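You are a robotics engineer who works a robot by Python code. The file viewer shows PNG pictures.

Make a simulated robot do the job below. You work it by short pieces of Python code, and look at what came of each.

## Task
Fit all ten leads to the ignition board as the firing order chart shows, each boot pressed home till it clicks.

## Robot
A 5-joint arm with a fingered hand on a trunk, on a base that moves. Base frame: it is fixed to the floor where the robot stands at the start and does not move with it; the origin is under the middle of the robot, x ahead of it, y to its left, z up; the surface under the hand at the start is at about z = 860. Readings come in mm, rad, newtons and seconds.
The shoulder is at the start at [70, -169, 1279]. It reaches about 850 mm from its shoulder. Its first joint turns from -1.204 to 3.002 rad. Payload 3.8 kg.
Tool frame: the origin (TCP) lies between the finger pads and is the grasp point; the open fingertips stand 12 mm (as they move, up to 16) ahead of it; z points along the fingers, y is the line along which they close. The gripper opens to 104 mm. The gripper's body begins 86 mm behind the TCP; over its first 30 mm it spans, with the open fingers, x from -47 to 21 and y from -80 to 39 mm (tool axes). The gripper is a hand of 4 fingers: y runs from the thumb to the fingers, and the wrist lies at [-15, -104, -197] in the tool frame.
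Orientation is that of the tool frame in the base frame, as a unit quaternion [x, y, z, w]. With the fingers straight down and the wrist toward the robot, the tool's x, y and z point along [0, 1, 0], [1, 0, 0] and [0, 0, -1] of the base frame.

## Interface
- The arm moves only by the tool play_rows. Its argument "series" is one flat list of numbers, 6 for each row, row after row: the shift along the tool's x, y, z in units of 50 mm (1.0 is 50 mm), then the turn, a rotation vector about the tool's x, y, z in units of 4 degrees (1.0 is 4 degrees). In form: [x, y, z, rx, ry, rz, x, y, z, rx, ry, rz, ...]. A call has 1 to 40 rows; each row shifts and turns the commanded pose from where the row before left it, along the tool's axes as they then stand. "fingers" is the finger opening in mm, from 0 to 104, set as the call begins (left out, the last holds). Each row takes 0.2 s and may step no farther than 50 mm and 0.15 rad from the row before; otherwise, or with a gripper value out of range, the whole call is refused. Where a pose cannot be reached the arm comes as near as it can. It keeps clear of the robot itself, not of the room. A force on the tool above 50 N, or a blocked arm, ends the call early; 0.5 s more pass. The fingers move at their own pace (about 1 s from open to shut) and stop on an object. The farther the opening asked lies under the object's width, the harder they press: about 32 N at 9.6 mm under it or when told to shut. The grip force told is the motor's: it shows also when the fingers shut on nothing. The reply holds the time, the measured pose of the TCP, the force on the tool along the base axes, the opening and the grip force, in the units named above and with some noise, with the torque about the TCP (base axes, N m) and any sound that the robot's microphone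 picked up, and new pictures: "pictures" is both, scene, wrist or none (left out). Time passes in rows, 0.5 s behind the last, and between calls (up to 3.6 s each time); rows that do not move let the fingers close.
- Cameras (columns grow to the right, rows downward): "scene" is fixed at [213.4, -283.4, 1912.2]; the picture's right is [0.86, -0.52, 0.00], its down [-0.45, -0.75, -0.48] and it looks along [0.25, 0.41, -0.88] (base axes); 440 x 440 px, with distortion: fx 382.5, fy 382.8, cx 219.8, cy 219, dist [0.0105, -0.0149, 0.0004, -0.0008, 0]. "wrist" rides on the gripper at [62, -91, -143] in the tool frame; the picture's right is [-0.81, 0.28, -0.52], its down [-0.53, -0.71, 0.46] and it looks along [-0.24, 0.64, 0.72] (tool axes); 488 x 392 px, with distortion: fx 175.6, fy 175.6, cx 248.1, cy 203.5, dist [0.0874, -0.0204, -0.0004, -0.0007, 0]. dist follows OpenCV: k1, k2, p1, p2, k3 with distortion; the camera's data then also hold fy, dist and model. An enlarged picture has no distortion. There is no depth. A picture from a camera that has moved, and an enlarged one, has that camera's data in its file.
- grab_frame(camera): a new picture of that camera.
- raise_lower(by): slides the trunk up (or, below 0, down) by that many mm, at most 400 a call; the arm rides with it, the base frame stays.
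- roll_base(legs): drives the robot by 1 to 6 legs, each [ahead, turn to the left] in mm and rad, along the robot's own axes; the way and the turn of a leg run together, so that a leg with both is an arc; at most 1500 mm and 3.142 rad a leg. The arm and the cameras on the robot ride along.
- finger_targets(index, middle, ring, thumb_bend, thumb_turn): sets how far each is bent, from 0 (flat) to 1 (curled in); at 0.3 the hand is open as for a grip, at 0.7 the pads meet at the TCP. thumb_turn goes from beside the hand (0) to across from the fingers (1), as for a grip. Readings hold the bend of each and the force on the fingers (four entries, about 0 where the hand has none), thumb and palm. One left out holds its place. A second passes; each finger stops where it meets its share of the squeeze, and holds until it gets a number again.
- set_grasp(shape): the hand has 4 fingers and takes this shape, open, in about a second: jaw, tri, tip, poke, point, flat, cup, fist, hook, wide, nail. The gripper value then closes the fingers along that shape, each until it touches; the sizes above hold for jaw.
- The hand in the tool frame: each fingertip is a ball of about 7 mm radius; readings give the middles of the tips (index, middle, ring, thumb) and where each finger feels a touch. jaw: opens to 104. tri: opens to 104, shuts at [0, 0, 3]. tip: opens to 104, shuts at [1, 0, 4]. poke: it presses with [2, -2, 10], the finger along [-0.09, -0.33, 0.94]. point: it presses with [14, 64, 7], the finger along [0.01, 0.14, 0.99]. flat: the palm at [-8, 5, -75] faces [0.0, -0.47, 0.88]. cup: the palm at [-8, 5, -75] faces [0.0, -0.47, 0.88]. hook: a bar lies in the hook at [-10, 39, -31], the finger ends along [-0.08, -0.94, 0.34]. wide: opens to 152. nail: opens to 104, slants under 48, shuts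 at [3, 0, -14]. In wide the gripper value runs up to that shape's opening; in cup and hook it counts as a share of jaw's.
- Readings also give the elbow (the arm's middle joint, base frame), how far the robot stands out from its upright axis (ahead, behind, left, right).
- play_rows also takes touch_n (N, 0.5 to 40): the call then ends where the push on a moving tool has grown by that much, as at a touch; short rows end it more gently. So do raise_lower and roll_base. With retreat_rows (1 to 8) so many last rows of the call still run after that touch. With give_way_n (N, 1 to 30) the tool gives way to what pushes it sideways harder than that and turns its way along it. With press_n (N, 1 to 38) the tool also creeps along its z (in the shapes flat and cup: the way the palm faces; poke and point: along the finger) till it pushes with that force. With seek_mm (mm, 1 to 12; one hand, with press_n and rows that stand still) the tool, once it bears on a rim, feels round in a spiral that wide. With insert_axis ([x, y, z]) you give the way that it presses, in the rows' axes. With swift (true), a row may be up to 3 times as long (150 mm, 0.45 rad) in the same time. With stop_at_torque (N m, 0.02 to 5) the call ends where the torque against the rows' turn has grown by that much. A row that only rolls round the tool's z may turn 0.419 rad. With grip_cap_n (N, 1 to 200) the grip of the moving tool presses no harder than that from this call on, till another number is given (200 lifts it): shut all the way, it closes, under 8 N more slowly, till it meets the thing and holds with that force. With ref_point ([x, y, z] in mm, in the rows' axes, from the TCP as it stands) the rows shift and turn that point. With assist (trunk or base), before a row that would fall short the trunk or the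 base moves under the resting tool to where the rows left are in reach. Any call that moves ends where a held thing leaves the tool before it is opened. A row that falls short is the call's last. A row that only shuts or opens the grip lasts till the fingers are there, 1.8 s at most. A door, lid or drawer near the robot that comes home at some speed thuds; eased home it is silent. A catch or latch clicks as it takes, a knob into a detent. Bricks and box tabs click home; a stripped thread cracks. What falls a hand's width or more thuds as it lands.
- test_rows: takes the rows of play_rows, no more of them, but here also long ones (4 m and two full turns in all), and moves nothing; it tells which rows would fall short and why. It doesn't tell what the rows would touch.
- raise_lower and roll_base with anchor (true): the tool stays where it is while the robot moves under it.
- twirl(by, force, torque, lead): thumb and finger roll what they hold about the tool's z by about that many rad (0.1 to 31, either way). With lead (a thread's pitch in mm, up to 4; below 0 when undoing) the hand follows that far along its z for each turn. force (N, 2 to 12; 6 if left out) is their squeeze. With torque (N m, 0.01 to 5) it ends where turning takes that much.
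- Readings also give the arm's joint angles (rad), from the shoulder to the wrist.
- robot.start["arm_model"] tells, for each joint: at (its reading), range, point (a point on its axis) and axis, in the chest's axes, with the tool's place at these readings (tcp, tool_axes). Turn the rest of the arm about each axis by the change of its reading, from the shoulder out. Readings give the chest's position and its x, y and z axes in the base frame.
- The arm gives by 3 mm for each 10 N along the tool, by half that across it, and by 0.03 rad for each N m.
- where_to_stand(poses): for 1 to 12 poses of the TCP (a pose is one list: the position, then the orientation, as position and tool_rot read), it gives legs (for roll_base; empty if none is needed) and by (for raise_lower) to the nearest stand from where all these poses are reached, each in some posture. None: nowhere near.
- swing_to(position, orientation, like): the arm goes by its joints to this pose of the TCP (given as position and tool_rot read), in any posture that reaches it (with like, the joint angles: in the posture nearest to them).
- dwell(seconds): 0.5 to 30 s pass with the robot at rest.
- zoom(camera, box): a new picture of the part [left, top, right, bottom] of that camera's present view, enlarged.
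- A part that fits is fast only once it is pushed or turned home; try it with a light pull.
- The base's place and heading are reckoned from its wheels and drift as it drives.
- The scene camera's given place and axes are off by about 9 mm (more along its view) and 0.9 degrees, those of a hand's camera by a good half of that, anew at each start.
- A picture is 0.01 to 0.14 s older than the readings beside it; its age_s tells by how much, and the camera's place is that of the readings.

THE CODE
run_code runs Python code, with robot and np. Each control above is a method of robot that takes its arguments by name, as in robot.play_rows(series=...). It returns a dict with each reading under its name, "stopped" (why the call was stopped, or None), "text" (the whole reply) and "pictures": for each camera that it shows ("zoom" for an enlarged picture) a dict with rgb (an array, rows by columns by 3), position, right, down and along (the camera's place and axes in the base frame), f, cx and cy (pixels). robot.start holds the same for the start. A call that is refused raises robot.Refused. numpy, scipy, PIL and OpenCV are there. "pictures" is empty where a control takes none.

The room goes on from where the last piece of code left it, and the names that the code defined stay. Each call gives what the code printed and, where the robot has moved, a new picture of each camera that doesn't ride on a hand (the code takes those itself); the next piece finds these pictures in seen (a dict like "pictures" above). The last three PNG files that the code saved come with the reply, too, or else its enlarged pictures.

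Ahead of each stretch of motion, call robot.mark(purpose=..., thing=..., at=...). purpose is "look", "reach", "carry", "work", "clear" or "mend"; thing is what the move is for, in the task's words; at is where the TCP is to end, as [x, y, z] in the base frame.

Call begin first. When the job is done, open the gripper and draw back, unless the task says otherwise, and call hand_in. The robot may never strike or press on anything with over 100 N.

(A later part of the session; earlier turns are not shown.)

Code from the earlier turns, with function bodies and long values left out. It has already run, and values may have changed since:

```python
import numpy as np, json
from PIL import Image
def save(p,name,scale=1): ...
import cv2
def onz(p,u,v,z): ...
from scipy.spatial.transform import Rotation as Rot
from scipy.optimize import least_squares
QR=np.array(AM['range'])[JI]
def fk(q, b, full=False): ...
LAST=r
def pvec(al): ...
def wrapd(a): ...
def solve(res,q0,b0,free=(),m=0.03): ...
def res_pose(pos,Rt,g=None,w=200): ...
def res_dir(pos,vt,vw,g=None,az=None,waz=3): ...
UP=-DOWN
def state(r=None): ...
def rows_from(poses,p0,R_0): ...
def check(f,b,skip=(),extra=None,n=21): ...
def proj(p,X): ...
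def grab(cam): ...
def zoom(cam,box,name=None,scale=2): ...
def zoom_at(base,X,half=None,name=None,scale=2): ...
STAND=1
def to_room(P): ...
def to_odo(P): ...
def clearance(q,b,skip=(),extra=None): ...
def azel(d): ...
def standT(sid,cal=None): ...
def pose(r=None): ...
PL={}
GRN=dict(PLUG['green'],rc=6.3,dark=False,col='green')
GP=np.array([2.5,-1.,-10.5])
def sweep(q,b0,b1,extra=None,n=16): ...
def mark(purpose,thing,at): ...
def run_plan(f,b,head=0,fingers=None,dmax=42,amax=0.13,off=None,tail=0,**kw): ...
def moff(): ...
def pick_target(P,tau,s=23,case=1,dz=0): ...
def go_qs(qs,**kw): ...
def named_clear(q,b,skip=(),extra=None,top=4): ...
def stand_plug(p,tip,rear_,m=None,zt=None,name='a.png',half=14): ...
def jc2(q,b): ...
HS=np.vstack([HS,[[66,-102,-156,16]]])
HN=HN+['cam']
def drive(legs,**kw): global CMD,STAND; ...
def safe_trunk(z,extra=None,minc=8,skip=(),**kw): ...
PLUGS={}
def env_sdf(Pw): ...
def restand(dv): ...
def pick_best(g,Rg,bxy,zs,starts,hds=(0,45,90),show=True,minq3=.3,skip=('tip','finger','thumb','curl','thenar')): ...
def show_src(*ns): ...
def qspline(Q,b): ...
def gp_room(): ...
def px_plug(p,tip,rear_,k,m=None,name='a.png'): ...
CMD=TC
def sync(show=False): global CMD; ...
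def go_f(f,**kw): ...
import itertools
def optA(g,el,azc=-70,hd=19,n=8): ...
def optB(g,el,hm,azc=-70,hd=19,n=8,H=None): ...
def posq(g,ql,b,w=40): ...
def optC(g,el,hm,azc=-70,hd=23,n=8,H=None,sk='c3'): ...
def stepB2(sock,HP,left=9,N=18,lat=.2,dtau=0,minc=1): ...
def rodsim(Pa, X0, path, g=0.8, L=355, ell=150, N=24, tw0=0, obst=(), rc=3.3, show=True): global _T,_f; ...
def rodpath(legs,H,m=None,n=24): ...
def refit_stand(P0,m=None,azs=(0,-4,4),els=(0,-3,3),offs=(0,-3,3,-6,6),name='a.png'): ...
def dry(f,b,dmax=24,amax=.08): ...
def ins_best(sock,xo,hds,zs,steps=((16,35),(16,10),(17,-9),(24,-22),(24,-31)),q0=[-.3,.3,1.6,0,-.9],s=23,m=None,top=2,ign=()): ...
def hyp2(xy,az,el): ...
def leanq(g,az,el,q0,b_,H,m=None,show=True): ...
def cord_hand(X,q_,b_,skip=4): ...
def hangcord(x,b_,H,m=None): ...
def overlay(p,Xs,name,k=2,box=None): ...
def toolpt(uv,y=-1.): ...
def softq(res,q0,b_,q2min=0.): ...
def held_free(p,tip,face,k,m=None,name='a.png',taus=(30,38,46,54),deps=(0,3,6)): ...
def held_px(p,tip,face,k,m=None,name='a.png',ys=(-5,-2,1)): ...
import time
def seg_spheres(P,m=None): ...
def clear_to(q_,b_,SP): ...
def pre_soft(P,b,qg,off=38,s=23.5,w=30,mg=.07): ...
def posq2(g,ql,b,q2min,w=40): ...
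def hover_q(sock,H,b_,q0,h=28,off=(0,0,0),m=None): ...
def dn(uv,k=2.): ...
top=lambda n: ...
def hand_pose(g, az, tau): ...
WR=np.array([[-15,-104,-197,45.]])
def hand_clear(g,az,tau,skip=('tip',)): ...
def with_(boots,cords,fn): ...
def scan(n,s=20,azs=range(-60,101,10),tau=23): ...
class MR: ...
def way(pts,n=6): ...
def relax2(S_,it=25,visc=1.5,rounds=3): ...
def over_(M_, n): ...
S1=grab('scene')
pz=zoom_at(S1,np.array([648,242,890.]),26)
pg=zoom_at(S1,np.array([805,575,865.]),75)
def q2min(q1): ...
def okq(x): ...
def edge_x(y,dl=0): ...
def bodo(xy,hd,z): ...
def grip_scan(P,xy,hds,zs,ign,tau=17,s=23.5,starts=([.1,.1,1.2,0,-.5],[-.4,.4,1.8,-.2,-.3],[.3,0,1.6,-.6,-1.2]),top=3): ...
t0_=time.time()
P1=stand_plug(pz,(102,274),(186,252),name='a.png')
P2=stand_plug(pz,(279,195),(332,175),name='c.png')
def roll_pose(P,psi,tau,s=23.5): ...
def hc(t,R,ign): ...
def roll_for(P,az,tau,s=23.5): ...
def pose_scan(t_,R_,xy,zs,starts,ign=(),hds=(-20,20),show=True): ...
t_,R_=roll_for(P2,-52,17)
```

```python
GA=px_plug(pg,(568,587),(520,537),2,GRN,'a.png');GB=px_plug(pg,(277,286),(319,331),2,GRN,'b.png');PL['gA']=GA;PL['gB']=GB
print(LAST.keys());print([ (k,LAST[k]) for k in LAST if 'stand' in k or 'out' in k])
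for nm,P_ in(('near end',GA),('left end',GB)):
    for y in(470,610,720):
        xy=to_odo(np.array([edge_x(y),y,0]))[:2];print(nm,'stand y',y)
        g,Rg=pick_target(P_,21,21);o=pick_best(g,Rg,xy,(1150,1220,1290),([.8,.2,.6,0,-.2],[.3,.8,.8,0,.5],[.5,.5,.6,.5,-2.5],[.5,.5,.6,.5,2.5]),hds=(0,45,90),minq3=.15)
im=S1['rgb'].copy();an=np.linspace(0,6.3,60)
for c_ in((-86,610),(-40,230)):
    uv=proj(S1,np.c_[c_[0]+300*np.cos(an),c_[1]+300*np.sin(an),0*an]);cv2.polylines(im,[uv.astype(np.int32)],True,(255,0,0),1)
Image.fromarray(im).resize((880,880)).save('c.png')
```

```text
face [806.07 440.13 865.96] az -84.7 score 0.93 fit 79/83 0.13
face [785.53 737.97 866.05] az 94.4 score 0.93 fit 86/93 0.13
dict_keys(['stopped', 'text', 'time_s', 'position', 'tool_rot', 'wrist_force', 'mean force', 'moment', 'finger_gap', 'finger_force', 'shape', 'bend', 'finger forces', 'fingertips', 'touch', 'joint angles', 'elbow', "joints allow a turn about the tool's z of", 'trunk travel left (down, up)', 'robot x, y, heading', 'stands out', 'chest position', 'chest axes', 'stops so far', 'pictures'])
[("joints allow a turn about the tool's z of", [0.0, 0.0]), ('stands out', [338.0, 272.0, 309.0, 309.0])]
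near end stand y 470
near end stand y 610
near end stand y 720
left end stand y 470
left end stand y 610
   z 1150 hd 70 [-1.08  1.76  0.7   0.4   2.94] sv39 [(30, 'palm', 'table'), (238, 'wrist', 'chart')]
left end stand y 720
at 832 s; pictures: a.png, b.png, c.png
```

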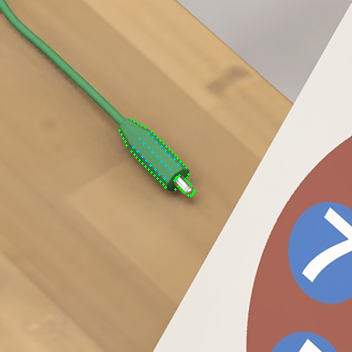

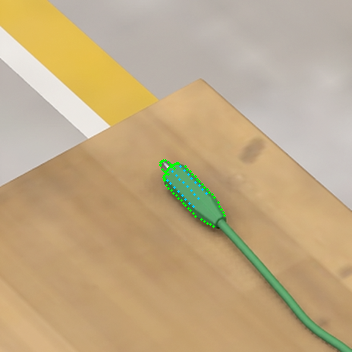

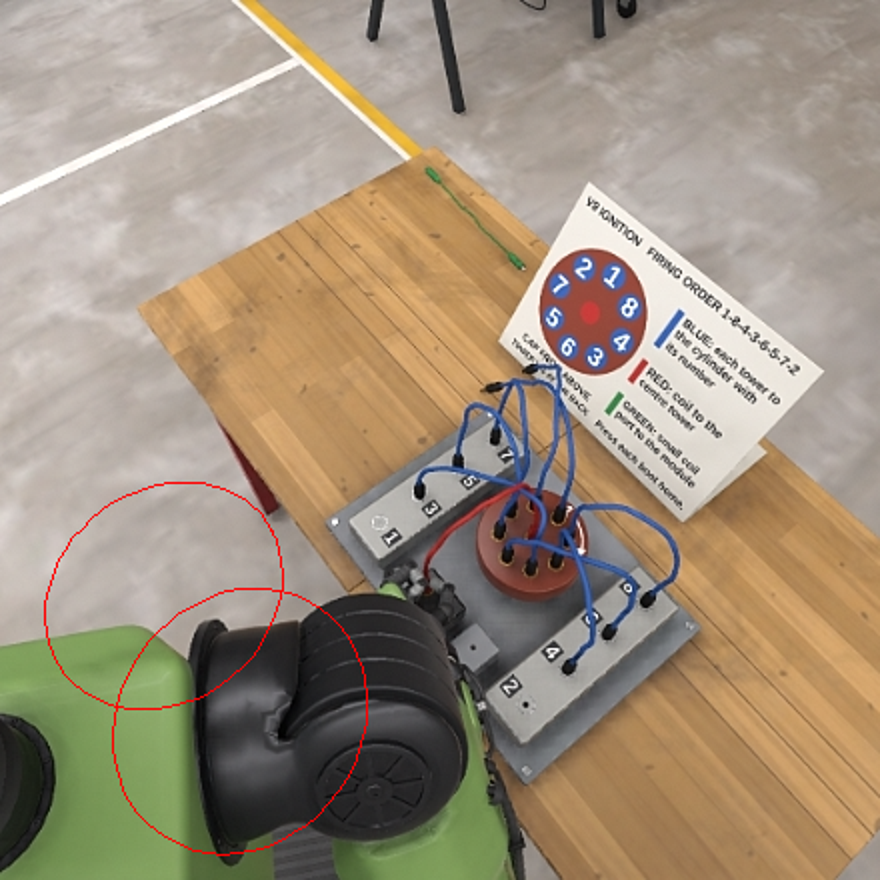

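```python
for nm,uv,z in(('corner FL',(138,308),860),('corner far L',(433,148),860),('front edge',(222,418),860),('far edge',(545,243),860),('leg foot',(272,513),0),('leg foot2',(280,510),0),('black leg',(458,110),0),('black leg2',(374,40),0)):
    print(nm,onz(S1,uv[0]/2,uv[1]/2,z).round())
print(robot.start['stands out'],robot.start['position'],robot.start['elbow'])
save(zoom('scene',[60,140,170,280]),'a.png',1.5)
CF=np.array([186,712.]);e_l=np.array([.992,.13]);e_f=np.array([.13,-.992])
def tdist(xy):
    v=np.array(xy)-CF;return np.hypot(min(v@e_l,0),min(v@e_f,0))
for xy in((-60,870),(0,935),(100,990),(250,1012),(400,1032),(550,1052)):
  for nm,P_ in(('left end',GB),('near end',GA)):
    print(nm,'stand',xy,round(tdist(xy)));g,Rg=pick_target(P_,21,21)
    o=pick_best(g,Rg,to_odo(np.r_[xy,0.])[:2],(1230,1320),([.8,.2,.6,0,-.2],[.3,.8,.8,0,.5],[0,1.2,1.2,0,1],[.5,.5,.6,.5,-2.5],[.5,.5,.6,.5,2.5]),hds=(-60,-20,30),minq3=.25)
```

```text
corner FL [186. 707. 860.]
corner far L [828. 791. 860.]
front edge [224. 427. 860.]
far edge [878. 470. 860.]
leg foot [236. 660.   0.]
leg foot2 [258. 657.   0.]
black leg [1517. 1795.    0.]
black leg2 [1446. 2323.    0.]
[603.0, 272.0, 309.0, 309.0] [527.8, -157.3, 1027.6] [257.6, -170.4, 995.3]
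left end stand (-60, 870) 293
near end stand (-60, 870) 293
left end stand (0, 935) 291
   z 1230 hd 57 [-0.84  1.38  0.59  0.65  2.33] sv46 [(30, 'palm', 'table'), (245, 'wrist', 'chart')]
near end stand (0, 935) 291
left end stand (100, 990) 291
   z 1230 hd 33 [-0.85  1.63  1.21  0.3   2.26] sv47 [(30, 'palm', 'table'), (245, 'wrist', 'chart')]
   z 1320 hd 48 [-0.79  1.24  0.86  0.47  2.06] sv41 [(30, 'palm', 'table'), (247, 'fore', 'chart')]
near end stand (100, 990) 291
left end stand (250, 1012) 289
   z 1230 hd 13 [-0.83  1.73  1.73  0.01  2.12] sv25 [(30, 'palm', 'table'), (214, 'fore', 'chart')]
   z 1320 hd 25 [-0.85  1.36  1.52  0.08  1.89] sv34 [(30, 'palm', 'table'), (231, 'fore', 'chart')]
near end stand (250, 1012) 289
left end stand (400, 1032) 290
   z 1230 hd -3 [-0.85  1.74  2.04 -0.12  1.91] sv12 [(30, 'palm', 'table'), (199, 'fore', 'chart')]
   z 1320 hd 9 [-0.92  1.35  1.84 -0.05  1.66] sv31 [(30, 'palm', 'table'), (201, 'fore', 'chart')]
near end stand (400, 1032) 290
   z 1320 hd 2 [ 0.49  0.67  0.81 -1.88  2.75] sv5 [(30, 'palm', 'table'), (84, 'cam', 'chart')]
left end stand (550, 1052) 290
   z 1230 hd -20 [-0.92  1.77  2.21 -0.11  1.67] sv14 [(30, 'palm', 'table'), (200, 'fore', 'chart')]
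   z 1320 hd -7 [-1.03  1.35  2.   -0.03  1.42] sv35 [(30, 'palm', 'table'), (205, 'fore', 'chart')]
near end stand (550, 1052) 290
at 832 s; pictures: a.png
```

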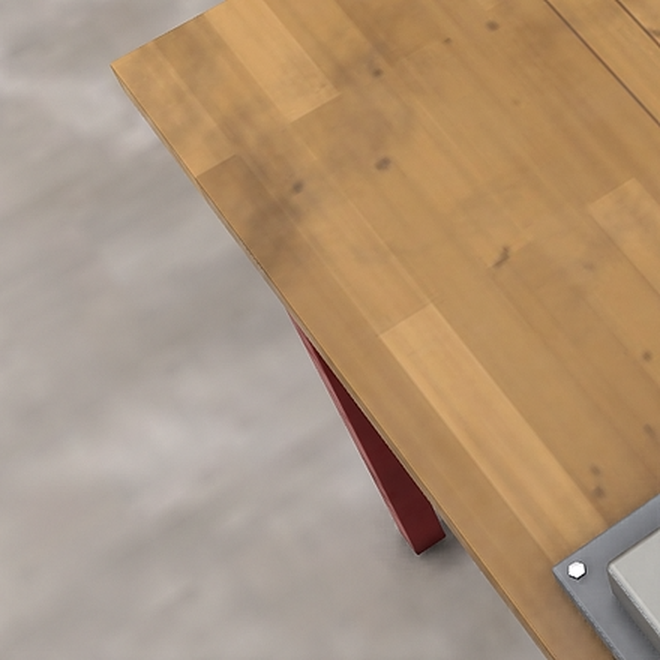

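```python
p0=robot.start['pictures']['scene'];im=cv2.resize(p0['rgb'],None,fx=2,fy=2,interpolation=cv2.INTER_CUBIC)
for z,c in((0,(255,0,0)),(250,(0,0,255))):
    Pq=np.array([[272,309,z],[272,-309,z],[-272,-309,z],[-272,309,z],[272,309,z.__float__()]]);Pq=np.vstack([np.linspace(Pq[i],Pq[i+1],10) for i in range(4)])
    cv2.polylines(im,[(proj(S1,Pq)*2).astype(np.int32)],False,c,1)
Image.fromarray(im).save('a.png');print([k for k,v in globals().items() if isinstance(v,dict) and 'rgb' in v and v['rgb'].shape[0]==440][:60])
```

```text
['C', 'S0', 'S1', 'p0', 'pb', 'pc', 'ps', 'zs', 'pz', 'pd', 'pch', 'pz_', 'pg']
at 832 s; pictures: a.png
```

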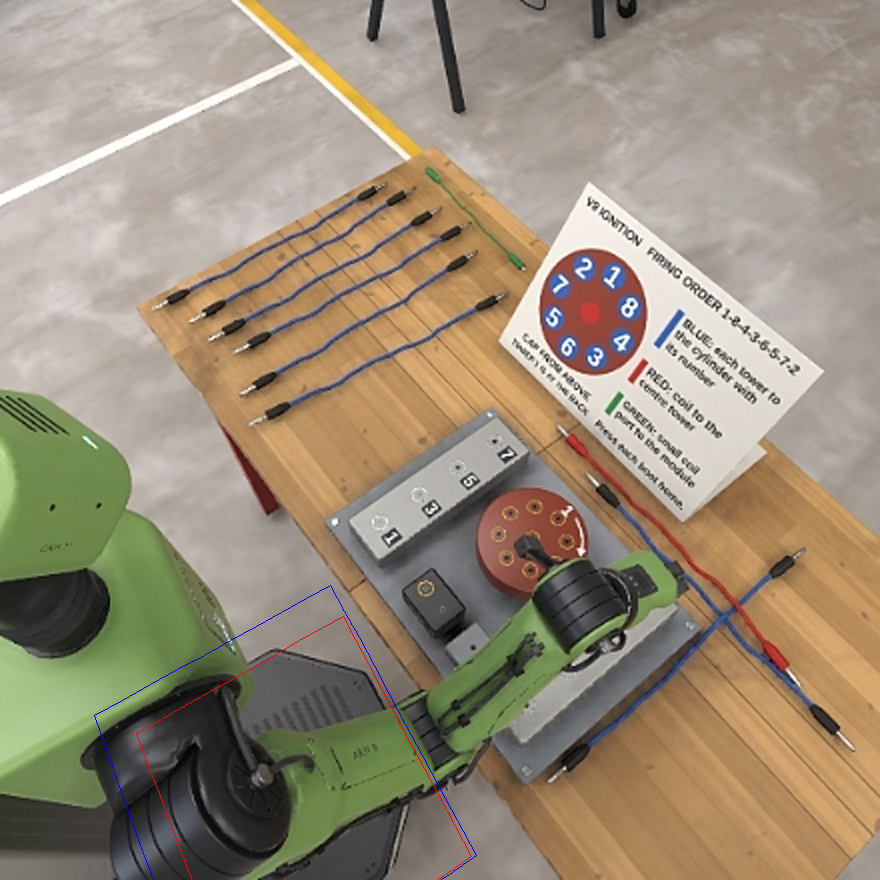

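```python
for z in(150,250,350,450):
    Pq=np.array([onz(S1,u/2,v/2,z) for u,v in((245,662),(275,650),(320,660),(367,672),(384,705),(407,825),(390,875))]);print(z,Pq[:,:2].round().tolist(),np.linalg.norm(Pq[:,:2],axis=1).round())
Image.fromarray(cv2.resize(p0['rgb'][300:440,100:240],None,fx=6,fy=6,interpolation=cv2.INTER_CUBIC)).save('a.png')
r_=robot.where_to_stand(poses=[list(map(float,np.r_[to_odo(np.array([786,715,880.])),Rot.from_matrix(pick_target(GB,21,21)[1]).as_quat()]))]);print(r_['text'][:600])
```

```text
150 [[29.0, 283.0], [98.0, 273.0], [177.0, 200.0], [256.0, 122.0], [255.0, 40.0], [182.0, -191.0], [109.0, -251.0]] [284. 290. 267. 283. 258. 264. 274.]
250 [[39.0, 251.0], [105.0, 241.0], [178.0, 173.0], [253.0, 99.0], [252.0, 22.0], [184.0, -196.0], [115.0, -253.0]] [254. 263. 248. 272. 253. 269. 278.]
350 [[49.0, 219.0], [111.0, 210.0], [180.0, 145.0], [250.0, 76.0], [249.0, 4.0], [185.0, -201.0], [121.0, -255.0]] [224. 237. 232. 262. 249. 274. 282.]
450 [[59.0, 187.0], [117.0, 178.0], [182.0, 118.0], [248.0, 53.0], [247.0, -15.0], [187.0, -207.0], [126.0, -257.0]] [196. 213. 217. 254. 247. 279. 286.]
legs: [[0.0, 0.166], [456.2, 0.0], [0.0, -0.166]]
by: -200.0
at 832 s; pictures: scene, a.png
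```

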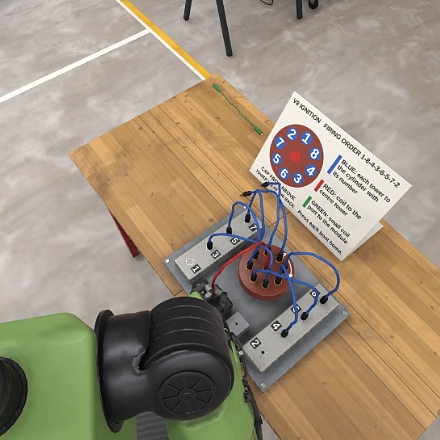

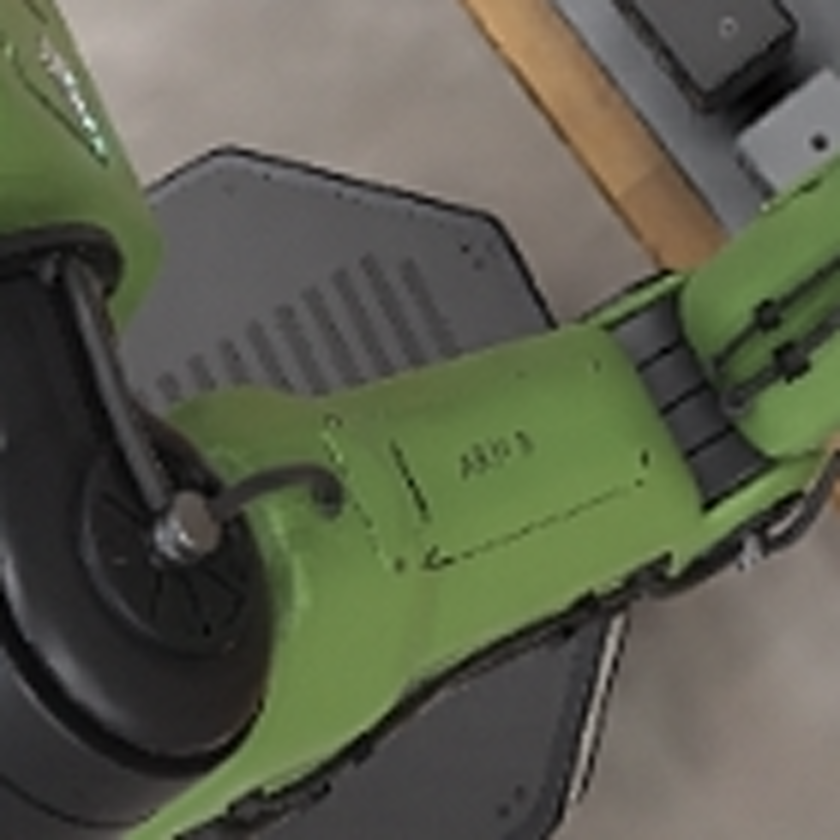

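```python
FL=np.array([-108.,605.]);t_,R_=roll_for(P2,-52,17)
o=pose_scan(t_,R_,FL,(1160,1190,1220),([.8,.2,.9,-.5,-.7],),('cordL2','plugL2'),hds=(-5,))
qg,bg=o[1];qp=pre_soft(P2,bg,qg,off=40);bh=bg.copy();bh[3]=1471
print('hand at high trunk',to_room(fk(qp,bh)[0]+fk(qp,bh)[1]@GP),sweep(qp,bh,bg))
sync();q,b=state();print('hand here',to_room(fk(qp,b)[0]+fk(qp,b)[1]@GP))
dv=bg[:2]-b[:2];h1=np.arctan2(dv[1],dv[0]);b1=b.copy();b1[2]=h1;b2=b1.copy();b2[:2]=bg[:2];b3=b2.copy();b3[2]=bg[2]
print(np.degrees([b[2],h1,bg[2]]),np.linalg.norm(dv),[sweep(qp,u,v,None,40) for u,v in((b,b1),(b1,b2),(b2,b3))])
g0=to_room(fk(q,b)[0]+fk(q,b)[1]@GP);zh=fk(q,b)[1][:,2]*[1,1,0];zh=standT(STAND)[0]@zh/np.linalg.norm(zh)
q1=posq2(g0-zh*22+[0,0,16],q+[-.06,0,.08,0,0],b,.17,20);print(q1,to_room(fk(q1,b)[0]+fk(q1,b)[1]@GP),g0,named_clear(q1,b,(),None,2))
q2=posq2([305,5,1060],np.array([-.6,.2,2.2,-.1,-1.1]),b,.12);q3=posq2([330,130,1200],np.array([-.1,.15,2.1,-.3,-.95]),b,.05);print(q2,q3)
f=qspline([q,q1,q2,q3,qp],b)
for s in np.r_[0,.02,.04,np.linspace(0.06,1,16)]: x=f(s);t2,R2=fk(x,b);print('%.2f'%s,to_room(t2+R2@GP).round(0),x,np.round(azel(R2[:,2])),named_clear(x,b,(),None,2))
```

```text
z 1160 hd -4 [ 0.88  0.24  0.91 -0.59 -0.7 ] ok sv87 [(-1, 'thumb', 'plugL1'), (4, 'tip', 'chart'), (13, 'thumb', 'cordL1')]
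   z 1190 hd -2 [ 0.84  0.28  0.88 -0.52 -0.67] ok sv84 [(-1, 'thumb', 'plugL1'), (4, 'tip', 'chart'), (13, 'thumb', 'cordL1')]
   z 1220 hd 1 [ 0.78  0.34  0.85 -0.45 -0.61] ok sv80 [(-1, 'thumb', 'plugL1'), (4, 'tip', 'chart'), (13, 'thumb', 'cordL1')]
pre [ 0.76  0.27  1.11 -0.66 -0.66] [ 0.1 -1.4 -1.9] tau 17 dy 0.00 [-53. -39.] [(6, 'tip', 'plugL1'), (16, 'thumb', 'cordL1'), (18, 'tip', 'cordL2')]
hand at high trunk [ 665.65  251.51 1211.48] ((5.7, 'tip', 'plugL1'), np.float64(1.0))
hand here [ 634.62  389.64 1211.38]
[67.07 97.33 -1.96] 822.4690109917515 [((84.0, 'upper', 'cordRc'), np.float64(0.0)), ((201.0, 'elbow', 'cordRc'), np.float64(0.0)), ((100.0, 'tip', 'chart'), np.float64(0.87))]
[-0.76  0.17  1.89  0.11 -1.09] [343.15  -6.94 965.69] [360.16   5.81 949.31] [(12, 'tip', 'bootcoil'), (16, 'curl', 'cordRc')]
[-0.88  0.12  2.25 -0.08 -0.92] [-0.51  0.05  2.38 -0.23 -0.66]
0.00 [360.   6. 949.] [-0.68  0.18  1.8   0.11 -1.21] [ 31. -23.] [(-2, 'curl', 'bootcoil'), (-2, 'curl', 'cordRc')]
0.02 [352.  -1. 956.] [-0.72  0.17  1.84  0.11 -1.15] [ 31. -25.] [(6, 'tip', 'bootcoil'), (8, 'curl', 'cordRc')]
0.04 [344.  -6. 964.] [-0.75  0.17  1.89  0.11 -1.1 ] [ 32. -27.] [(11, 'tip', 'bootcoil'), (15, 'curl', 'cordRc')]
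0.06 [337. -10. 974.] [-0.78  0.17  1.93  0.1  -1.06] [ 32. -28.] [(19, 'tip', 'bootcoil'), (20, 'tip', 'cordRc')]
0.12 [ 320.  -11. 1014.] [-0.86  0.15  2.1   0.02 -0.97] [ 33. -31.] [(30, 'tip', 'cordRc'), (52, 'tip', 'bootcoil')]
0.19 [ 314.    2. 1059.] [-0.88  0.12  2.25 -0.08 -0.92] [ 34. -32.] [(36, 'tip', 'cordRc'), (90, 'tip', 'bootcoil')]
0.25 [ 316.   27. 1103.] [-0.84  0.1   2.35 -0.14 -0.86] [ 36. -31.] [(42, 'tip', 'cordRc'), (118, 'tip', 'cordL3c')]
0.31 [ 323.   60. 1143.] [-0.75  0.07  2.4  -0.18 -0.79] [ 39. -28.] [(60, 'tip', 'cordRc'), (110, 'tip', 'cordL3c')]
0.37 [ 333.   96. 1177.] [-0.62  0.06  2.41 -0.21 -0.72] [ 42. -25.] [(91, 'tip', 'cordRc'), (109, 'tip', 'cordL3c')]
0.44 [ 346.  133. 1203.] [-0.49  0.05  2.38 -0.23 -0.65] [ 44. -23.] [(120, 'tip', 'cordL3c'), (123, 'thumb', 'cordRc')]
0.50 [ 360.  170. 1219.] [-0.35  0.05  2.31 -0.26 -0.6 ] [ 45. -21.] [(120, 'wrist', 'cordRc'), (137, 'tip', 'cordL3c')]
0.56 [ 377.  209. 1226.] [-0.21  0.06  2.22 -0.29 -0.57] [ 46. -21.] [(109, 'wrist', 'cordRc'), (149, 'wrist', 'cordL3c')]
0.62 [ 399.  248. 1227.] [-0.07  0.07  2.11 -0.33 -0.56] [ 45. -22.] [(98, 'fore', 'cordRc'), (133, 'wrist', 'cordL3c')]
0.69 [ 426.  287. 1223.] [ 0.07  0.1   1.97 -0.38 -0.56] [ 44. -24.] [(82, 'fore', 'cordRc'), (121, 'fore', 'cordL3c')]
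0.75 [ 460.  323. 1218.] [ 0.21  0.12  1.82 -0.43 -0.56] [ 41. -26.] [(70, 'fore', 'cordRc'), (108, 'fore', 'cordL3c')]
0.81 [ 499.  353. 1212.] [ 0.34  0.16  1.66 -0.48 -0.58] [ 36. -29.] [(65, 'fore', 'cordRc'), (100, 'fore', 'cordL3c')]
0.87 [ 543.  375. 1209.] [ 0.48  0.19  1.48 -0.54 -0.6 ] [ 31. -32.] [(58, 'upper', 'cordRc'), (94, 'elbow', 'cordL6c')]
0.94 [ 589.  387. 1208.] [ 0.62  0.23  1.3  -0.6  -0.63] [ 24. -36.] [(62, 'upper', 'cordRc'), (101, 'elbow', 'cordL3c')]
1.00 [ 635.  390. 1211.] [ 0.76  0.27  1.11 -0.66 -0.66] [ 16. -39.] [(84, 'upper', 'cordRc'), (110, 'upper', 'cordL3c')]
at 832 s; pictures: scene
```

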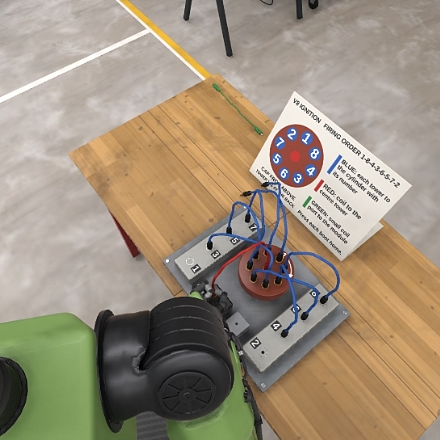

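```python
def posq3(g,ql,b,w=30):
    return least_squares(lambda x:np.r_[to_room(fk(x,b)[0]+fk(x,b)[1]@GP)-np.array(g,float),(x-ql)*w,1500*min(0,x[1]-q2min(x[0])),1500*max(0,x[2]-2.3)],np.clip(ql,QR[:,0]+.081,QR[:,1]-.081),bounds=(QR[:,0]+.08,QR[:,1]-.08)).x
q1=np.array([-.735,.165,1.86,.10,-1.2]);q2=posq3([318,35,1030],np.array([-.68,.13,2.05,-.05,-1.2]),b,60);q3=posq3([350,170,1150],np.array([-.25,.08,2.1,-.3,-.95]),b);print(q1,q2,q3)
f=qspline([q,q1,q2,q3,qp],b)
for s in np.r_[0,.02,.04,np.linspace(0.06,1,16)]: x=f(s);t2,R2=fk(x,b);print('%.2f'%s,to_room(t2+R2@GP).round(0),x,np.round(azel(R2[:,2])),named_clear(x,b,(),None,2))
run_plan(f,b,head=1,off=moff(),dmax=38,amax=.12,dry=True)
```

```text
[-0.73  0.17  1.86  0.1  -1.2 ] [-0.72  0.18  2.09 -0.06 -1.  ] [-0.37 -0.07  2.21 -0.31 -0.87]
0.00 [360.   6. 949.] [-0.68  0.18  1.8   0.11 -1.21] [ 31. -23.] [(-2, 'curl', 'bootcoil'), (-2, 'curl', 'cordRc')]
0.02 [351.  -3. 955.] [-0.72  0.17  1.84  0.1  -1.2 ] [ 31. -24.] [(6, 'tip', 'bootcoil'), (10, 'curl', 'cordRc')]
0.04 [345.  -8. 962.] [-0.75  0.16  1.88  0.09 -1.19] [ 31. -25.] [(10, 'tip', 'bootcoil'), (14, 'tip', 'cordRc')]
0.06 [342.  -7. 971.] [-0.76  0.16  1.92  0.07 -1.17] [ 31. -25.] [(14, 'tip', 'bootcoil'), (16, 'tip', 'cordRc')]
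0.12 [ 344.   16. 1007.] [-0.75  0.18  2.03 -0.   -1.06] [ 33. -27.] [(-7, 'tip', 'cordRc'), (35, 'tip', 'bootcoil')]
0.19 [ 349.   51. 1046.] [-0.69  0.17  2.12 -0.09 -0.96] [ 35. -27.] [(-3, 'thumb', 'cordRc'), (69, 'tip', 'bootcoil')]
0.25 [ 350.   84. 1082.] [-0.62  0.12  2.19 -0.16 -0.9 ] [ 35. -27.] [(31, 'thumb', 'cordRc'), (62, 'tip', 'cordL3c')]
0.31 [ 351.  116. 1112.] [-0.53  0.05  2.22 -0.23 -0.88] [ 36. -27.] [(62, 'tip', 'cordL3c'), (66, 'thumb', 'cordRc')]
0.37 [ 352.  148. 1137.] [-0.44 -0.02  2.22 -0.28 -0.87] [ 36. -27.] [(79, 'tip', 'cordL3c'), (92, 'cuff', 'cordRc')]
0.44 [ 353.  180. 1154.] [-0.33 -0.08  2.2  -0.33 -0.86] [ 37. -27.] [(103, 'tip', 'cordL3c'), (106, 'wrist', 'cordRc')]
0.50 [ 356.  215. 1166.] [-0.23 -0.11  2.15 -0.37 -0.86] [ 38. -27.] [(109, 'wrist', 'cordRc'), (128, 'thumb', 'cordL3c')]
0.56 [ 362.  250. 1172.] [-0.11 -0.12  2.07 -0.41 -0.84] [ 40. -28.] [(115, 'wrist', 'cordRc'), (144, 'wrist', 'cordL3c')]
0.62 [ 372.  286. 1174.] [ 0.   -0.11  1.97 -0.45 -0.82] [ 40. -29.] [(116, 'fore', 'cordRc'), (139, 'wrist', 'cordL3c')]
0.69 [ 390.  320. 1174.] [ 0.12 -0.07  1.86 -0.49 -0.8 ] [ 40. -31.] [(105, 'fore', 'cordRc'), (140, 'fore', 'cordL3c')]
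0.75 [ 418.  351. 1174.] [ 0.25 -0.02  1.73 -0.52 -0.78] [ 38. -32.] [(92, 'fore', 'cordRc'), (129, 'fore', 'cordL3c')]
0.81 [ 458.  376. 1175.] [ 0.37  0.04  1.58 -0.56 -0.75] [ 35. -34.] [(78, 'elbow', 'cordRc'), (116, 'fore', 'cordL3c')]
0.87 [ 509.  392. 1181.] [ 0.5   0.11  1.43 -0.59 -0.72] [ 30. -35.] [(63, 'elbow', 'cordRc'), (106, 'fore', 'cordL3c')]
0.94 [ 569.  397. 1193.] [ 0.63  0.18  1.28 -0.63 -0.69] [ 24. -37.] [(65, 'upper', 'cordRc'), (104, 'elbow', 'cordL3c')]
1.00 [ 635.  390. 1211.] [ 0.76  0.27  1.11 -0.66 -0.66] [ 16. -39.] [(84, 'upper', 'cordRc'), (110, 'upper', 'cordL3c')]
21 would fall short: row 9, 10, 11, 12 (row 9: the arm would meet the robot's body; short by 27.0 mm and 0.052 rad; another posture of the arm reaches the last pose; with assist the robot looks for a place from which the rows are in reach)
at 832 s; pictures: scene
```

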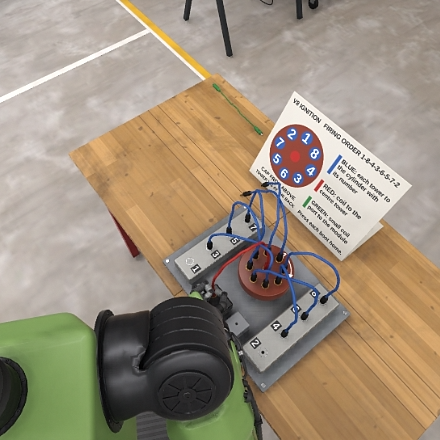

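```python
res=[]
for a1 in(-.8,-.85,-.9,-.95):
    for a3 in(1.9,2.0,2.1):
        for a4 in(.1,.25):
            for a5 in(-1.25,-1.1):
                x=np.array([a1,q2min(a1)-.03,a3,a4,a5]);c=sweep(x,b,b1,None,12)[0];c2=check(qspline([q,q1,x],b),b,(),None,9)
                res.append((c,x,to_room(fk(x,b)[0]+fk(x,b)[1]@GP).round(),min(clearance(q1+(x-q1)*s,b) for s in(.3,.6,1))))
res.sort(key=lambda r:-min(r[0][0],r[3][0]*2))
for r_ in res[:8]: print(r_,go_qs([q1,(q1+r_[1])/2,r_[1]],dry=True))
```

```text
3 every row is in reach
((2.5, 'tip', 'cordRc'), array([-0.9 ,  0.5 ,  2.1 ,  0.25, -1.1 ]), array([ 349.,   -9., 1064.]), (3.3, 'tip', 'cordRc')) True
3 every row is in reach
((2.0, 'tip', 'cordRc'), array([-0.9 ,  0.5 ,  2.1 ,  0.25, -1.25]), array([ 352.,   -9., 1068.]), (2.5, 'tip', 'cordRc')) True
3 every row is in reach
((5.8, 'tip', 'cordRc'), array([-0.95,  0.57,  2.1 ,  0.25, -1.1 ]), array([ 348.,  -27., 1056.]), (0.8, 'tip', 'cordRc')) True
3 every row is in reach
((5.5, 'tip', 'cordRc'), array([-0.95,  0.57,  2.1 ,  0.25, -1.25]), array([ 351.,  -26., 1060.]), (0.0, 'tip', 'cordRc')) True
3 every row is in reach
((-0.1, 'tip', 'cordRc'), array([-0.85,  0.42,  2.1 ,  0.25, -1.25]), array([ 353.,    9., 1077.]), (2.2, 'tip', 'cordRc')) True
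3 every row is in reach
((-0.4, 'tip', 'cordRc'), array([-0.85,  0.42,  2.1 ,  0.25, -1.1 ]), array([ 350.,    8., 1073.]), (2.2, 'tip', 'cordRc')) True
3 every row is in reach
((-2.9, 'tip', 'cordRc'), array([-0.95,  0.57,  2.1 ,  0.1 , -1.1 ]), array([ 359.,  -40., 1029.]), (1.1, 'tip', 'cordRc')) True
3 every row is in reach
((-3.7, 'tip', 'cordRc'), array([-0.8 ,  0.32,  2.  ,  0.1 , -1.1 ]), array([ 360.,   -4., 1008.]), (5.1, 'tip', 'cordRc')) True
at 832 s; pictures: scene
```

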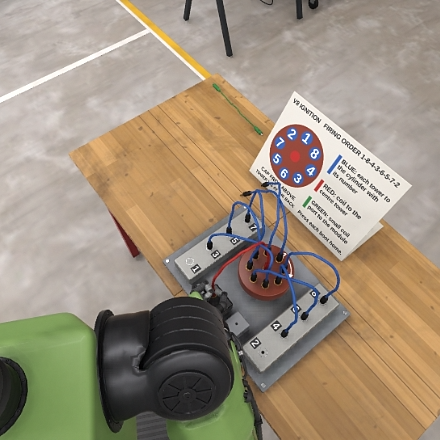

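```python
import re,io,contextlib
def first_short(qs):
    q,b=state();t0,R0_=fk(q,b);PO=[(fk(x,b)[0]-t0+CMD[0],fk(x,b)[1]@R0_.T@CMD[1]) for x in qs];tx=robot.test_rows(series=rows_from(PO,*CMD).ravel().tolist())['text']
    m=re.search(r'would fall short: row (\d+)',tx);return None if 'every row' in tx else int(m.group(1))
for a3 in(2.0,2.25):
    o=[]
    for a1 in(-1.,-.9,-.8,-.7,-.55,-.4,-.2,0,.3):
        x0=np.array([a1,.4,a3,0,-1.1]);pre=[q+(x0-q)*s for s in np.linspace(.1,1,10)];v=np.arange(.35,-.21,-.025);k=first_short(pre+[np.array([a1,y,a3,0,-1.1]) for y in v]);o.append((a1,None if k is None else 'pre' if k<=10 else round(v[k-11]+.025,3)))
    print(a3,o)
```

```text
2.0 [(-1.0, np.float64(-0.025)), (-0.9, np.float64(-0.025)), (-0.8, np.float64(-0.025)), (-0.7, np.float64(-0.025)), (-0.55, np.float64(-0.025)), (-0.4, np.float64(-0.025)), (-0.2, np.float64(-0.175)), (0, np.float64(-0.175)), (0.3, np.float64(-0.175))]
2.25 [(-1.0, None), (-0.9, None), (-0.8, None), (-0.7, None), (-0.55, None), (-0.4, None), (-0.2, None), (0, None), (0.3, None)]
at 832 s; pictures: scene
```

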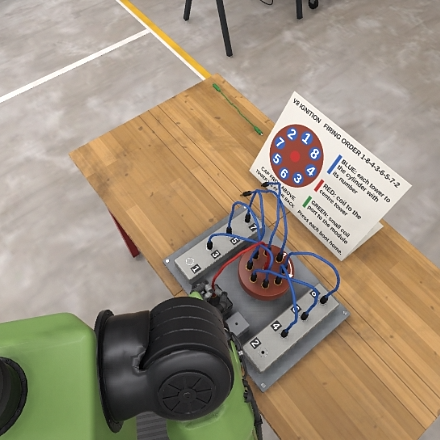

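```python
def q2min(q1): return np.interp(q1,[-1.15,-.35,-.15,3],[.05,.05,-.08,-.12])
q1=np.array([-.74,.15,1.865,.09,-1.2]);q2=np.array([-.80,.08,2.14,-.06,-1.15]);q3=np.array([-.45,.06,2.28,-.25,-.95]);q4=np.array([.1,.1,1.95,-.42,-.75])
f=qspline([q,q1,q2,q3,q4,qp],b)
for s in np.r_[0,.02,.04,np.linspace(0.06,1,16)]: x=f(s);t2,R2=fk(x,b);print('%.2f'%s,to_room(t2+R2@GP).round(0),x,np.round(azel(R2[:,2])),named_clear(x,b,(),None,2))
run_plan(f,b,head=1,off=moff(),dmax=40,amax=.12,dry=True)
```

```text
0.00 [360.   6. 949.] [-0.68  0.18  1.8   0.11 -1.21] [ 31. -23.] [(-2, 'curl', 'bootcoil'), (-2, 'curl', 'cordRc')]
0.02 [350.  -3. 953.] [-0.72  0.16  1.84  0.1  -1.2 ] [ 31. -24.] [(8, 'tip', 'bootcoil'), (11, 'curl', 'cordRc')]
0.04 [341.  -9. 959.] [-0.75  0.14  1.88  0.08 -1.2 ] [ 30. -25.] [(14, 'tip', 'bootcoil'), (18, 'tip', 'cordRc')]
0.06 [334. -11. 968.] [-0.78  0.13  1.93  0.06 -1.19] [ 30. -26.] [(19, 'tip', 'bootcoil'), (22, 'tip', 'cordRc')]
0.12 [ 325.    3. 1011.] [-0.81  0.09  2.08 -0.02 -1.17] [ 30. -26.] [(17, 'tip', 'cordRc'), (44, 'tip', 'bootcoil')]
0.19 [ 327.   29. 1057.] [-0.78  0.07  2.2  -0.1  -1.13] [ 31. -25.] [(14, 'tip', 'cordRc'), (83, 'tip', 'bootcoil')]
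0.25 [ 335.   59. 1097.] [-0.71  0.06  2.27 -0.16 -1.08] [ 33. -23.] [(28, 'tip', 'cordRc'), (87, 'tip', 'cordL3c')]
0.31 [ 345.   92. 1130.] [-0.62  0.06  2.3  -0.2  -1.03] [ 34. -21.] [(57, 'thumb', 'cordRc'), (77, 'tip', 'cordL3c')]
0.37 [ 357.  126. 1158.] [-0.5   0.06  2.29 -0.24 -0.97] [ 36. -19.] [(82, 'tip', 'cordL3c'), (90, 'thumb', 'cordRc')]
0.44 [ 371.  162. 1180.] [-0.37  0.06  2.25 -0.27 -0.92] [ 37. -18.] [(90, 'cam', 'cordRc'), (101, 'tip', 'cordL3c')]
0.50 [ 387.  199. 1197.] [-0.24  0.07  2.19 -0.31 -0.86] [ 38. -18.] [(97, 'wrist', 'cordRc'), (127, 'thumb', 'cordL3c')]
0.56 [ 405.  237. 1210.] [-0.1   0.08  2.11 -0.35 -0.81] [ 38. -18.] [(95, 'fore', 'cordRc'), (125, 'cam', 'cordL3c')]
0.62 [ 426.  274. 1219.] [ 0.03  0.09  2.01 -0.4  -0.77] [ 38. -19.] [(86, 'fore', 'cordRc'), (125, 'fore', 'cordL3c')]
0.69 [ 451.  308. 1223.] [ 0.16  0.11  1.89 -0.44 -0.73] [ 37. -22.] [(78, 'fore', 'cordRc'), (117, 'fore', 'cordL3c')]
0.75 [ 481.  339. 1222.] [ 0.29  0.13  1.75 -0.48 -0.71] [ 35. -24.] [(69, 'fore', 'cordRc'), (106, 'fore', 'cordL3c')]
0.81 [ 516.  363. 1220.] [ 0.41  0.16  1.6  -0.53 -0.69] [ 32. -28.] [(65, 'upper', 'cordRc'), (98, 'elbow', 'cordL6c')]
0.87 [ 554.  380. 1216.] [ 0.53  0.2   1.45 -0.57 -0.68] [ 28. -31.] [(57, 'upper', 'cordRc'), (96, 'elbow', 'cordL6c')]
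0.94 [ 595.  389. 1213.] [ 0.64  0.23  1.28 -0.62 -0.67] [ 23. -35.] [(65, 'upper', 'cordRc'), (102, 'upper', 'cordL3c')]
1.00 [ 635.  390. 1211.] [ 0.76  0.27  1.11 -0.66 -0.66] [ 16. -39.] [(84, 'upper', 'cordRc'), (110, 'upper', 'cordL3c')]
20 every row is in reach
at 832 s; pictures: scene
```

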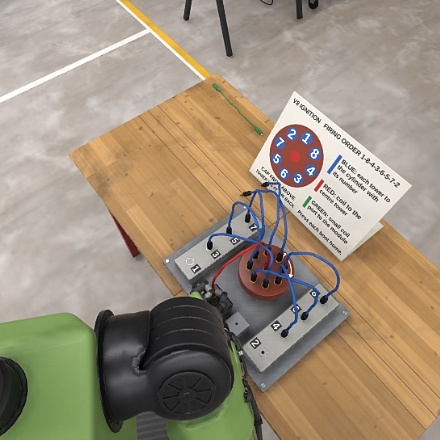

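```python
mark('clear','let go of the red lead',fk(qp,b)[0]);go_f(f,head=1,fingers=25,dmax=40)
q,b=state();dv=bg[:2]-b[:2];h1=np.arctan2(dv[1],dv[0]);a1=h1-b[2];a2=bg[2]-h1;print(np.degrees([a1,a2]),np.linalg.norm(dv))
mark('reach',"lead 2's free boot",fk(qp,bg)[0]);drive([[0,a1],[np.linalg.norm(dv),0],[0,a2]]);sync()
save(grab('wrist'),'c.png',2)
```

```text
t838 pos[ 659.8  369.3 1208.9] q[ 0.76  0.27  1.11 -0.66 -0.66] b(20.7 -207.0 67.07 z1471.3) F[-0.2, 0.5, -0.1] gap25.0 ff0.0  
   rows 20 err [-0.2  0.8  1.6] [ 0.1  0.2 -0.1]
[ 30.2  -99.23] 822.5657354542876
t848 pos[ 694.1  222.9 1207.5] q[ 0.76  0.27  1.11 -0.66 -0.66] b(-73.3 612.6 -1.95 z1470.4) F[-0.4, 0.1, -0.3] gap25.0 ff0.1
at 848 s; pictures: scene, c.png
```

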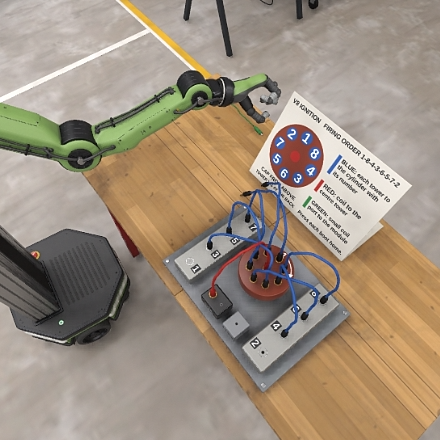

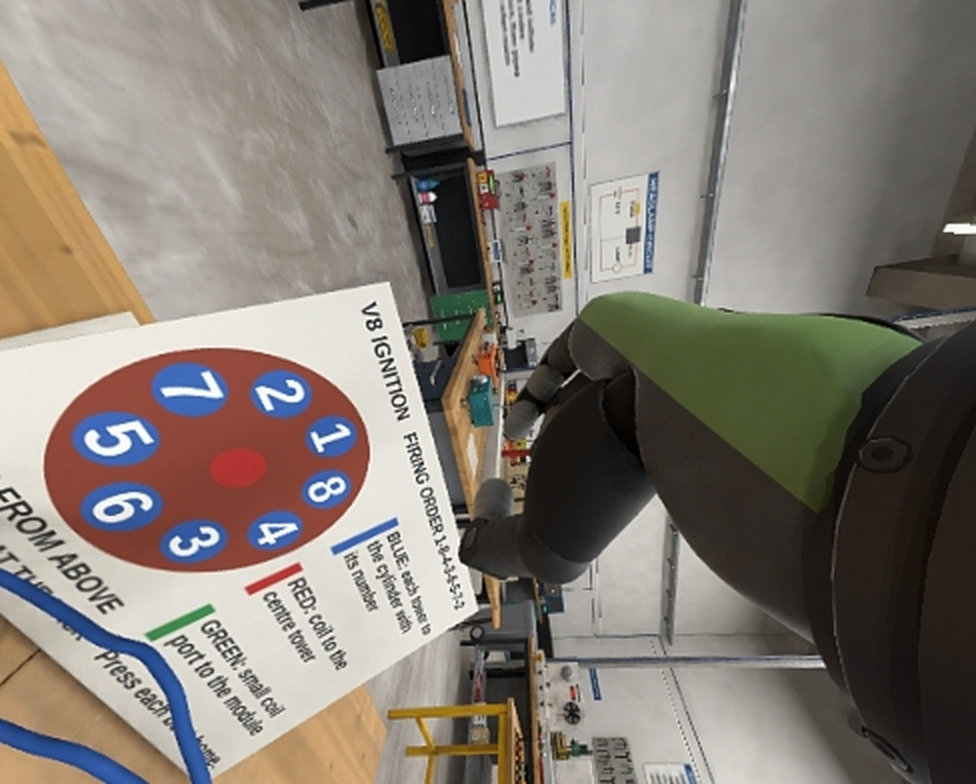

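```python
show_src('restand','standT','overlay')
q,b=state();t,R=pose();ft=np.array(LAST['fingertips']);Pf=to_room(t+ft@R.T)
ph=zoom_at(S1,Pf[0],25);im=cv2.resize(ph['rgb'],None,fx=2,fy=2,interpolation=cv2.INTER_CUBIC)
for uv in proj(ph,Pf): cv2.circle(im,tuple((uv*2).astype(int)),5,(255,0,0),-1)
Image.fromarray(im).save('a.png');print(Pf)
pch=zoom('scene',[240,80,420,260]);save(pch,'b.png',2);pw=grab('wrist')
```

```text
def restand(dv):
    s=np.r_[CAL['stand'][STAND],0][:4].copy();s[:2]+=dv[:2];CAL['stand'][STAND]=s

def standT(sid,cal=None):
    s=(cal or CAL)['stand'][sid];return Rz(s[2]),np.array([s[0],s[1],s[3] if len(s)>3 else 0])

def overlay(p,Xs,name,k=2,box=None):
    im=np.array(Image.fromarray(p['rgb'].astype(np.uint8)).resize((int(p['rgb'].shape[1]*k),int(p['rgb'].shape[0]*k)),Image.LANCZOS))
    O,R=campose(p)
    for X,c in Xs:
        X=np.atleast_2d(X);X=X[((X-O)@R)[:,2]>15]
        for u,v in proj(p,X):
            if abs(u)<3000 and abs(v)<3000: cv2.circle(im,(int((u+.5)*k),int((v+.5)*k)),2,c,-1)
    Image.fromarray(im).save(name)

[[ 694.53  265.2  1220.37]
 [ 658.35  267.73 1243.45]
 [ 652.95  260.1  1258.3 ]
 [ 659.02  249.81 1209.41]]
at 848 s; pictures: a.png, b.png
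```

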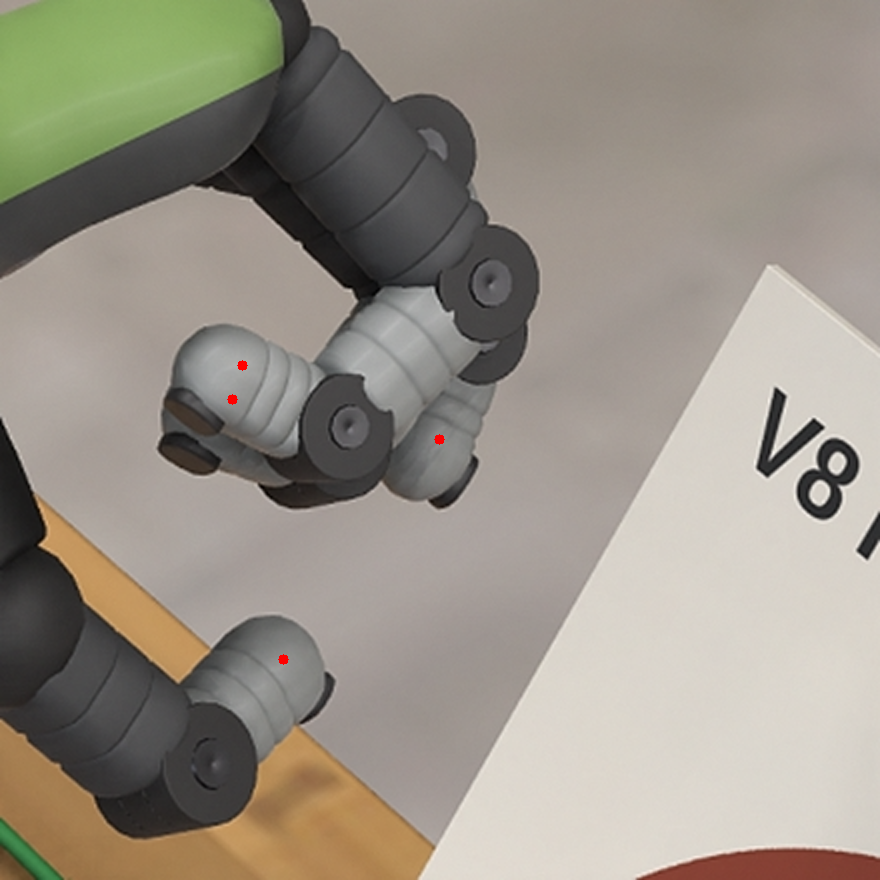

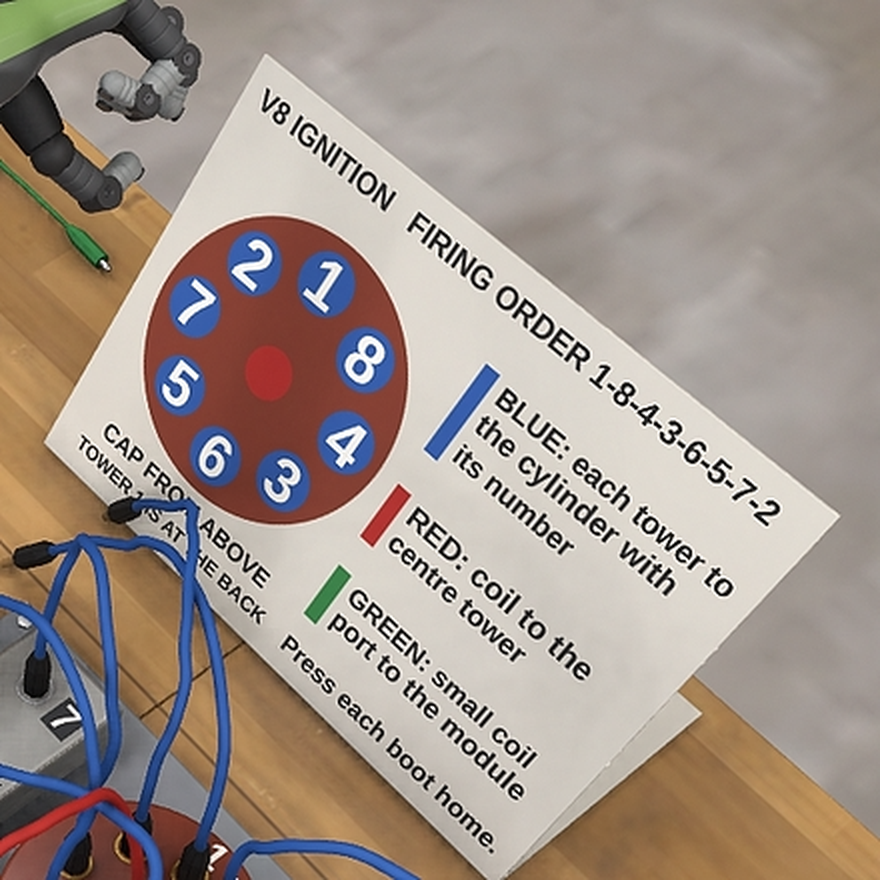

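```python
ob=[onz(ph,u/2,v/2,Pf[i,2]) for i,(u,v) in((0,(428,455)),(3,(278,665)),(2,(220,372)))];e=np.mean([o_-Pf[i] for o_,i in zip(ob,(0,3,2))],0);print(e);restand(e)
q,b=state();F,d,u=P2
for z in(1150,1170,1190,1210):
    b_=b.copy();b_[3]=z;x,_,er=solve(res_dir(to_odo(F-d*23.5),pvec(90-17),standT(STAND)[0].T@d,g=GP),qg,b_,m=.05);print(z,x,np.round(azel(standT(STAND)[0]@fk(x,b_)[1][:,2])),[c for c in named_clear(x,b_,(),None,9) if c[2] not in('cordL2','plugL2')][:4],'| now',named_clear(q,b_,(),None,2))
print(LAST['trunk travel left (down, up)'])
```

```text
[-2.53 -0.51  0.  ]
1150 [ 0.84  0.29  1.02 -0.68 -0.66] [-54. -40.] [(0, 'thumb', 'plugL1'), (3, 'tip', 'chart'), (14, 'thumb', 'cordL1'), (33, 'upper', 'table')] | now [(1, 'tip', 'chart'), (2, 'thumb', 'plugL1')]
1170 [ 0.82  0.29  0.98 -0.62 -0.65] [-53. -40.] [(-1, 'thumb', 'plugL1'), (4, 'tip', 'chart'), (14, 'thumb', 'cordL1'), (33, 'tip', 'table')] | now [(7, 'thumb', 'plugL1'), (11, 'tip', 'chart')]
1190 [ 0.81  0.29  0.93 -0.55 -0.65] [-53. -40.] [(-1, 'thumb', 'plugL1'), (4, 'tip', 'chart'), (13, 'thumb', 'cordL1'), (33, 'tip', 'table')] | now [(13, 'tip', 'plugL1'), (15, 'tip', 'cordL2')]
1210 [ 0.8   0.28  0.87 -0.48 -0.65] [-52. -40.] [(-1, 'thumb', 'plugL1'), (4, 'tip', 'chart'), (13, 'thumb', 'cordL1'), (33, 'tip', 'table')] | now [(21, 'tip', 'cordL2'), (24, 'tip', 'plugL1')]
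[-923.0, 17.0]
at 848 s; pictures: none, as the robot has not moved
```

```python
print(sweep(q,b,np.r_[b[:3],1205]));safe_trunk(1205);sync()
P=refit_stand(PL['L2t']);print(PL['L2t'][0],azel(PL['L2t'][1]));save(grab('wrist'),'c.png',2)
```

```text
((18.9, 'tip', 'cordL2'), np.float64(1.0))
trunk (21, 'tip', 'plugL1')
t851 pos[692.9 223.2 942.9] q[ 0.76  0.27  1.11 -0.66 -0.66] b(-73.7 613.7 -1.89 z1205.3) F[0.0, -0.3, -0.4] gap25.0 ff0.2  
face [683.76 242.58 887.64] az 85.7 el -58.3 fit 94/98 0.09 fc 1.0
[684.12 240.62 886.47] (np.float64(82.32684169370049), np.float64(-60.33818372318662))
at 851 s; pictures: scene, a.png, c.png
```

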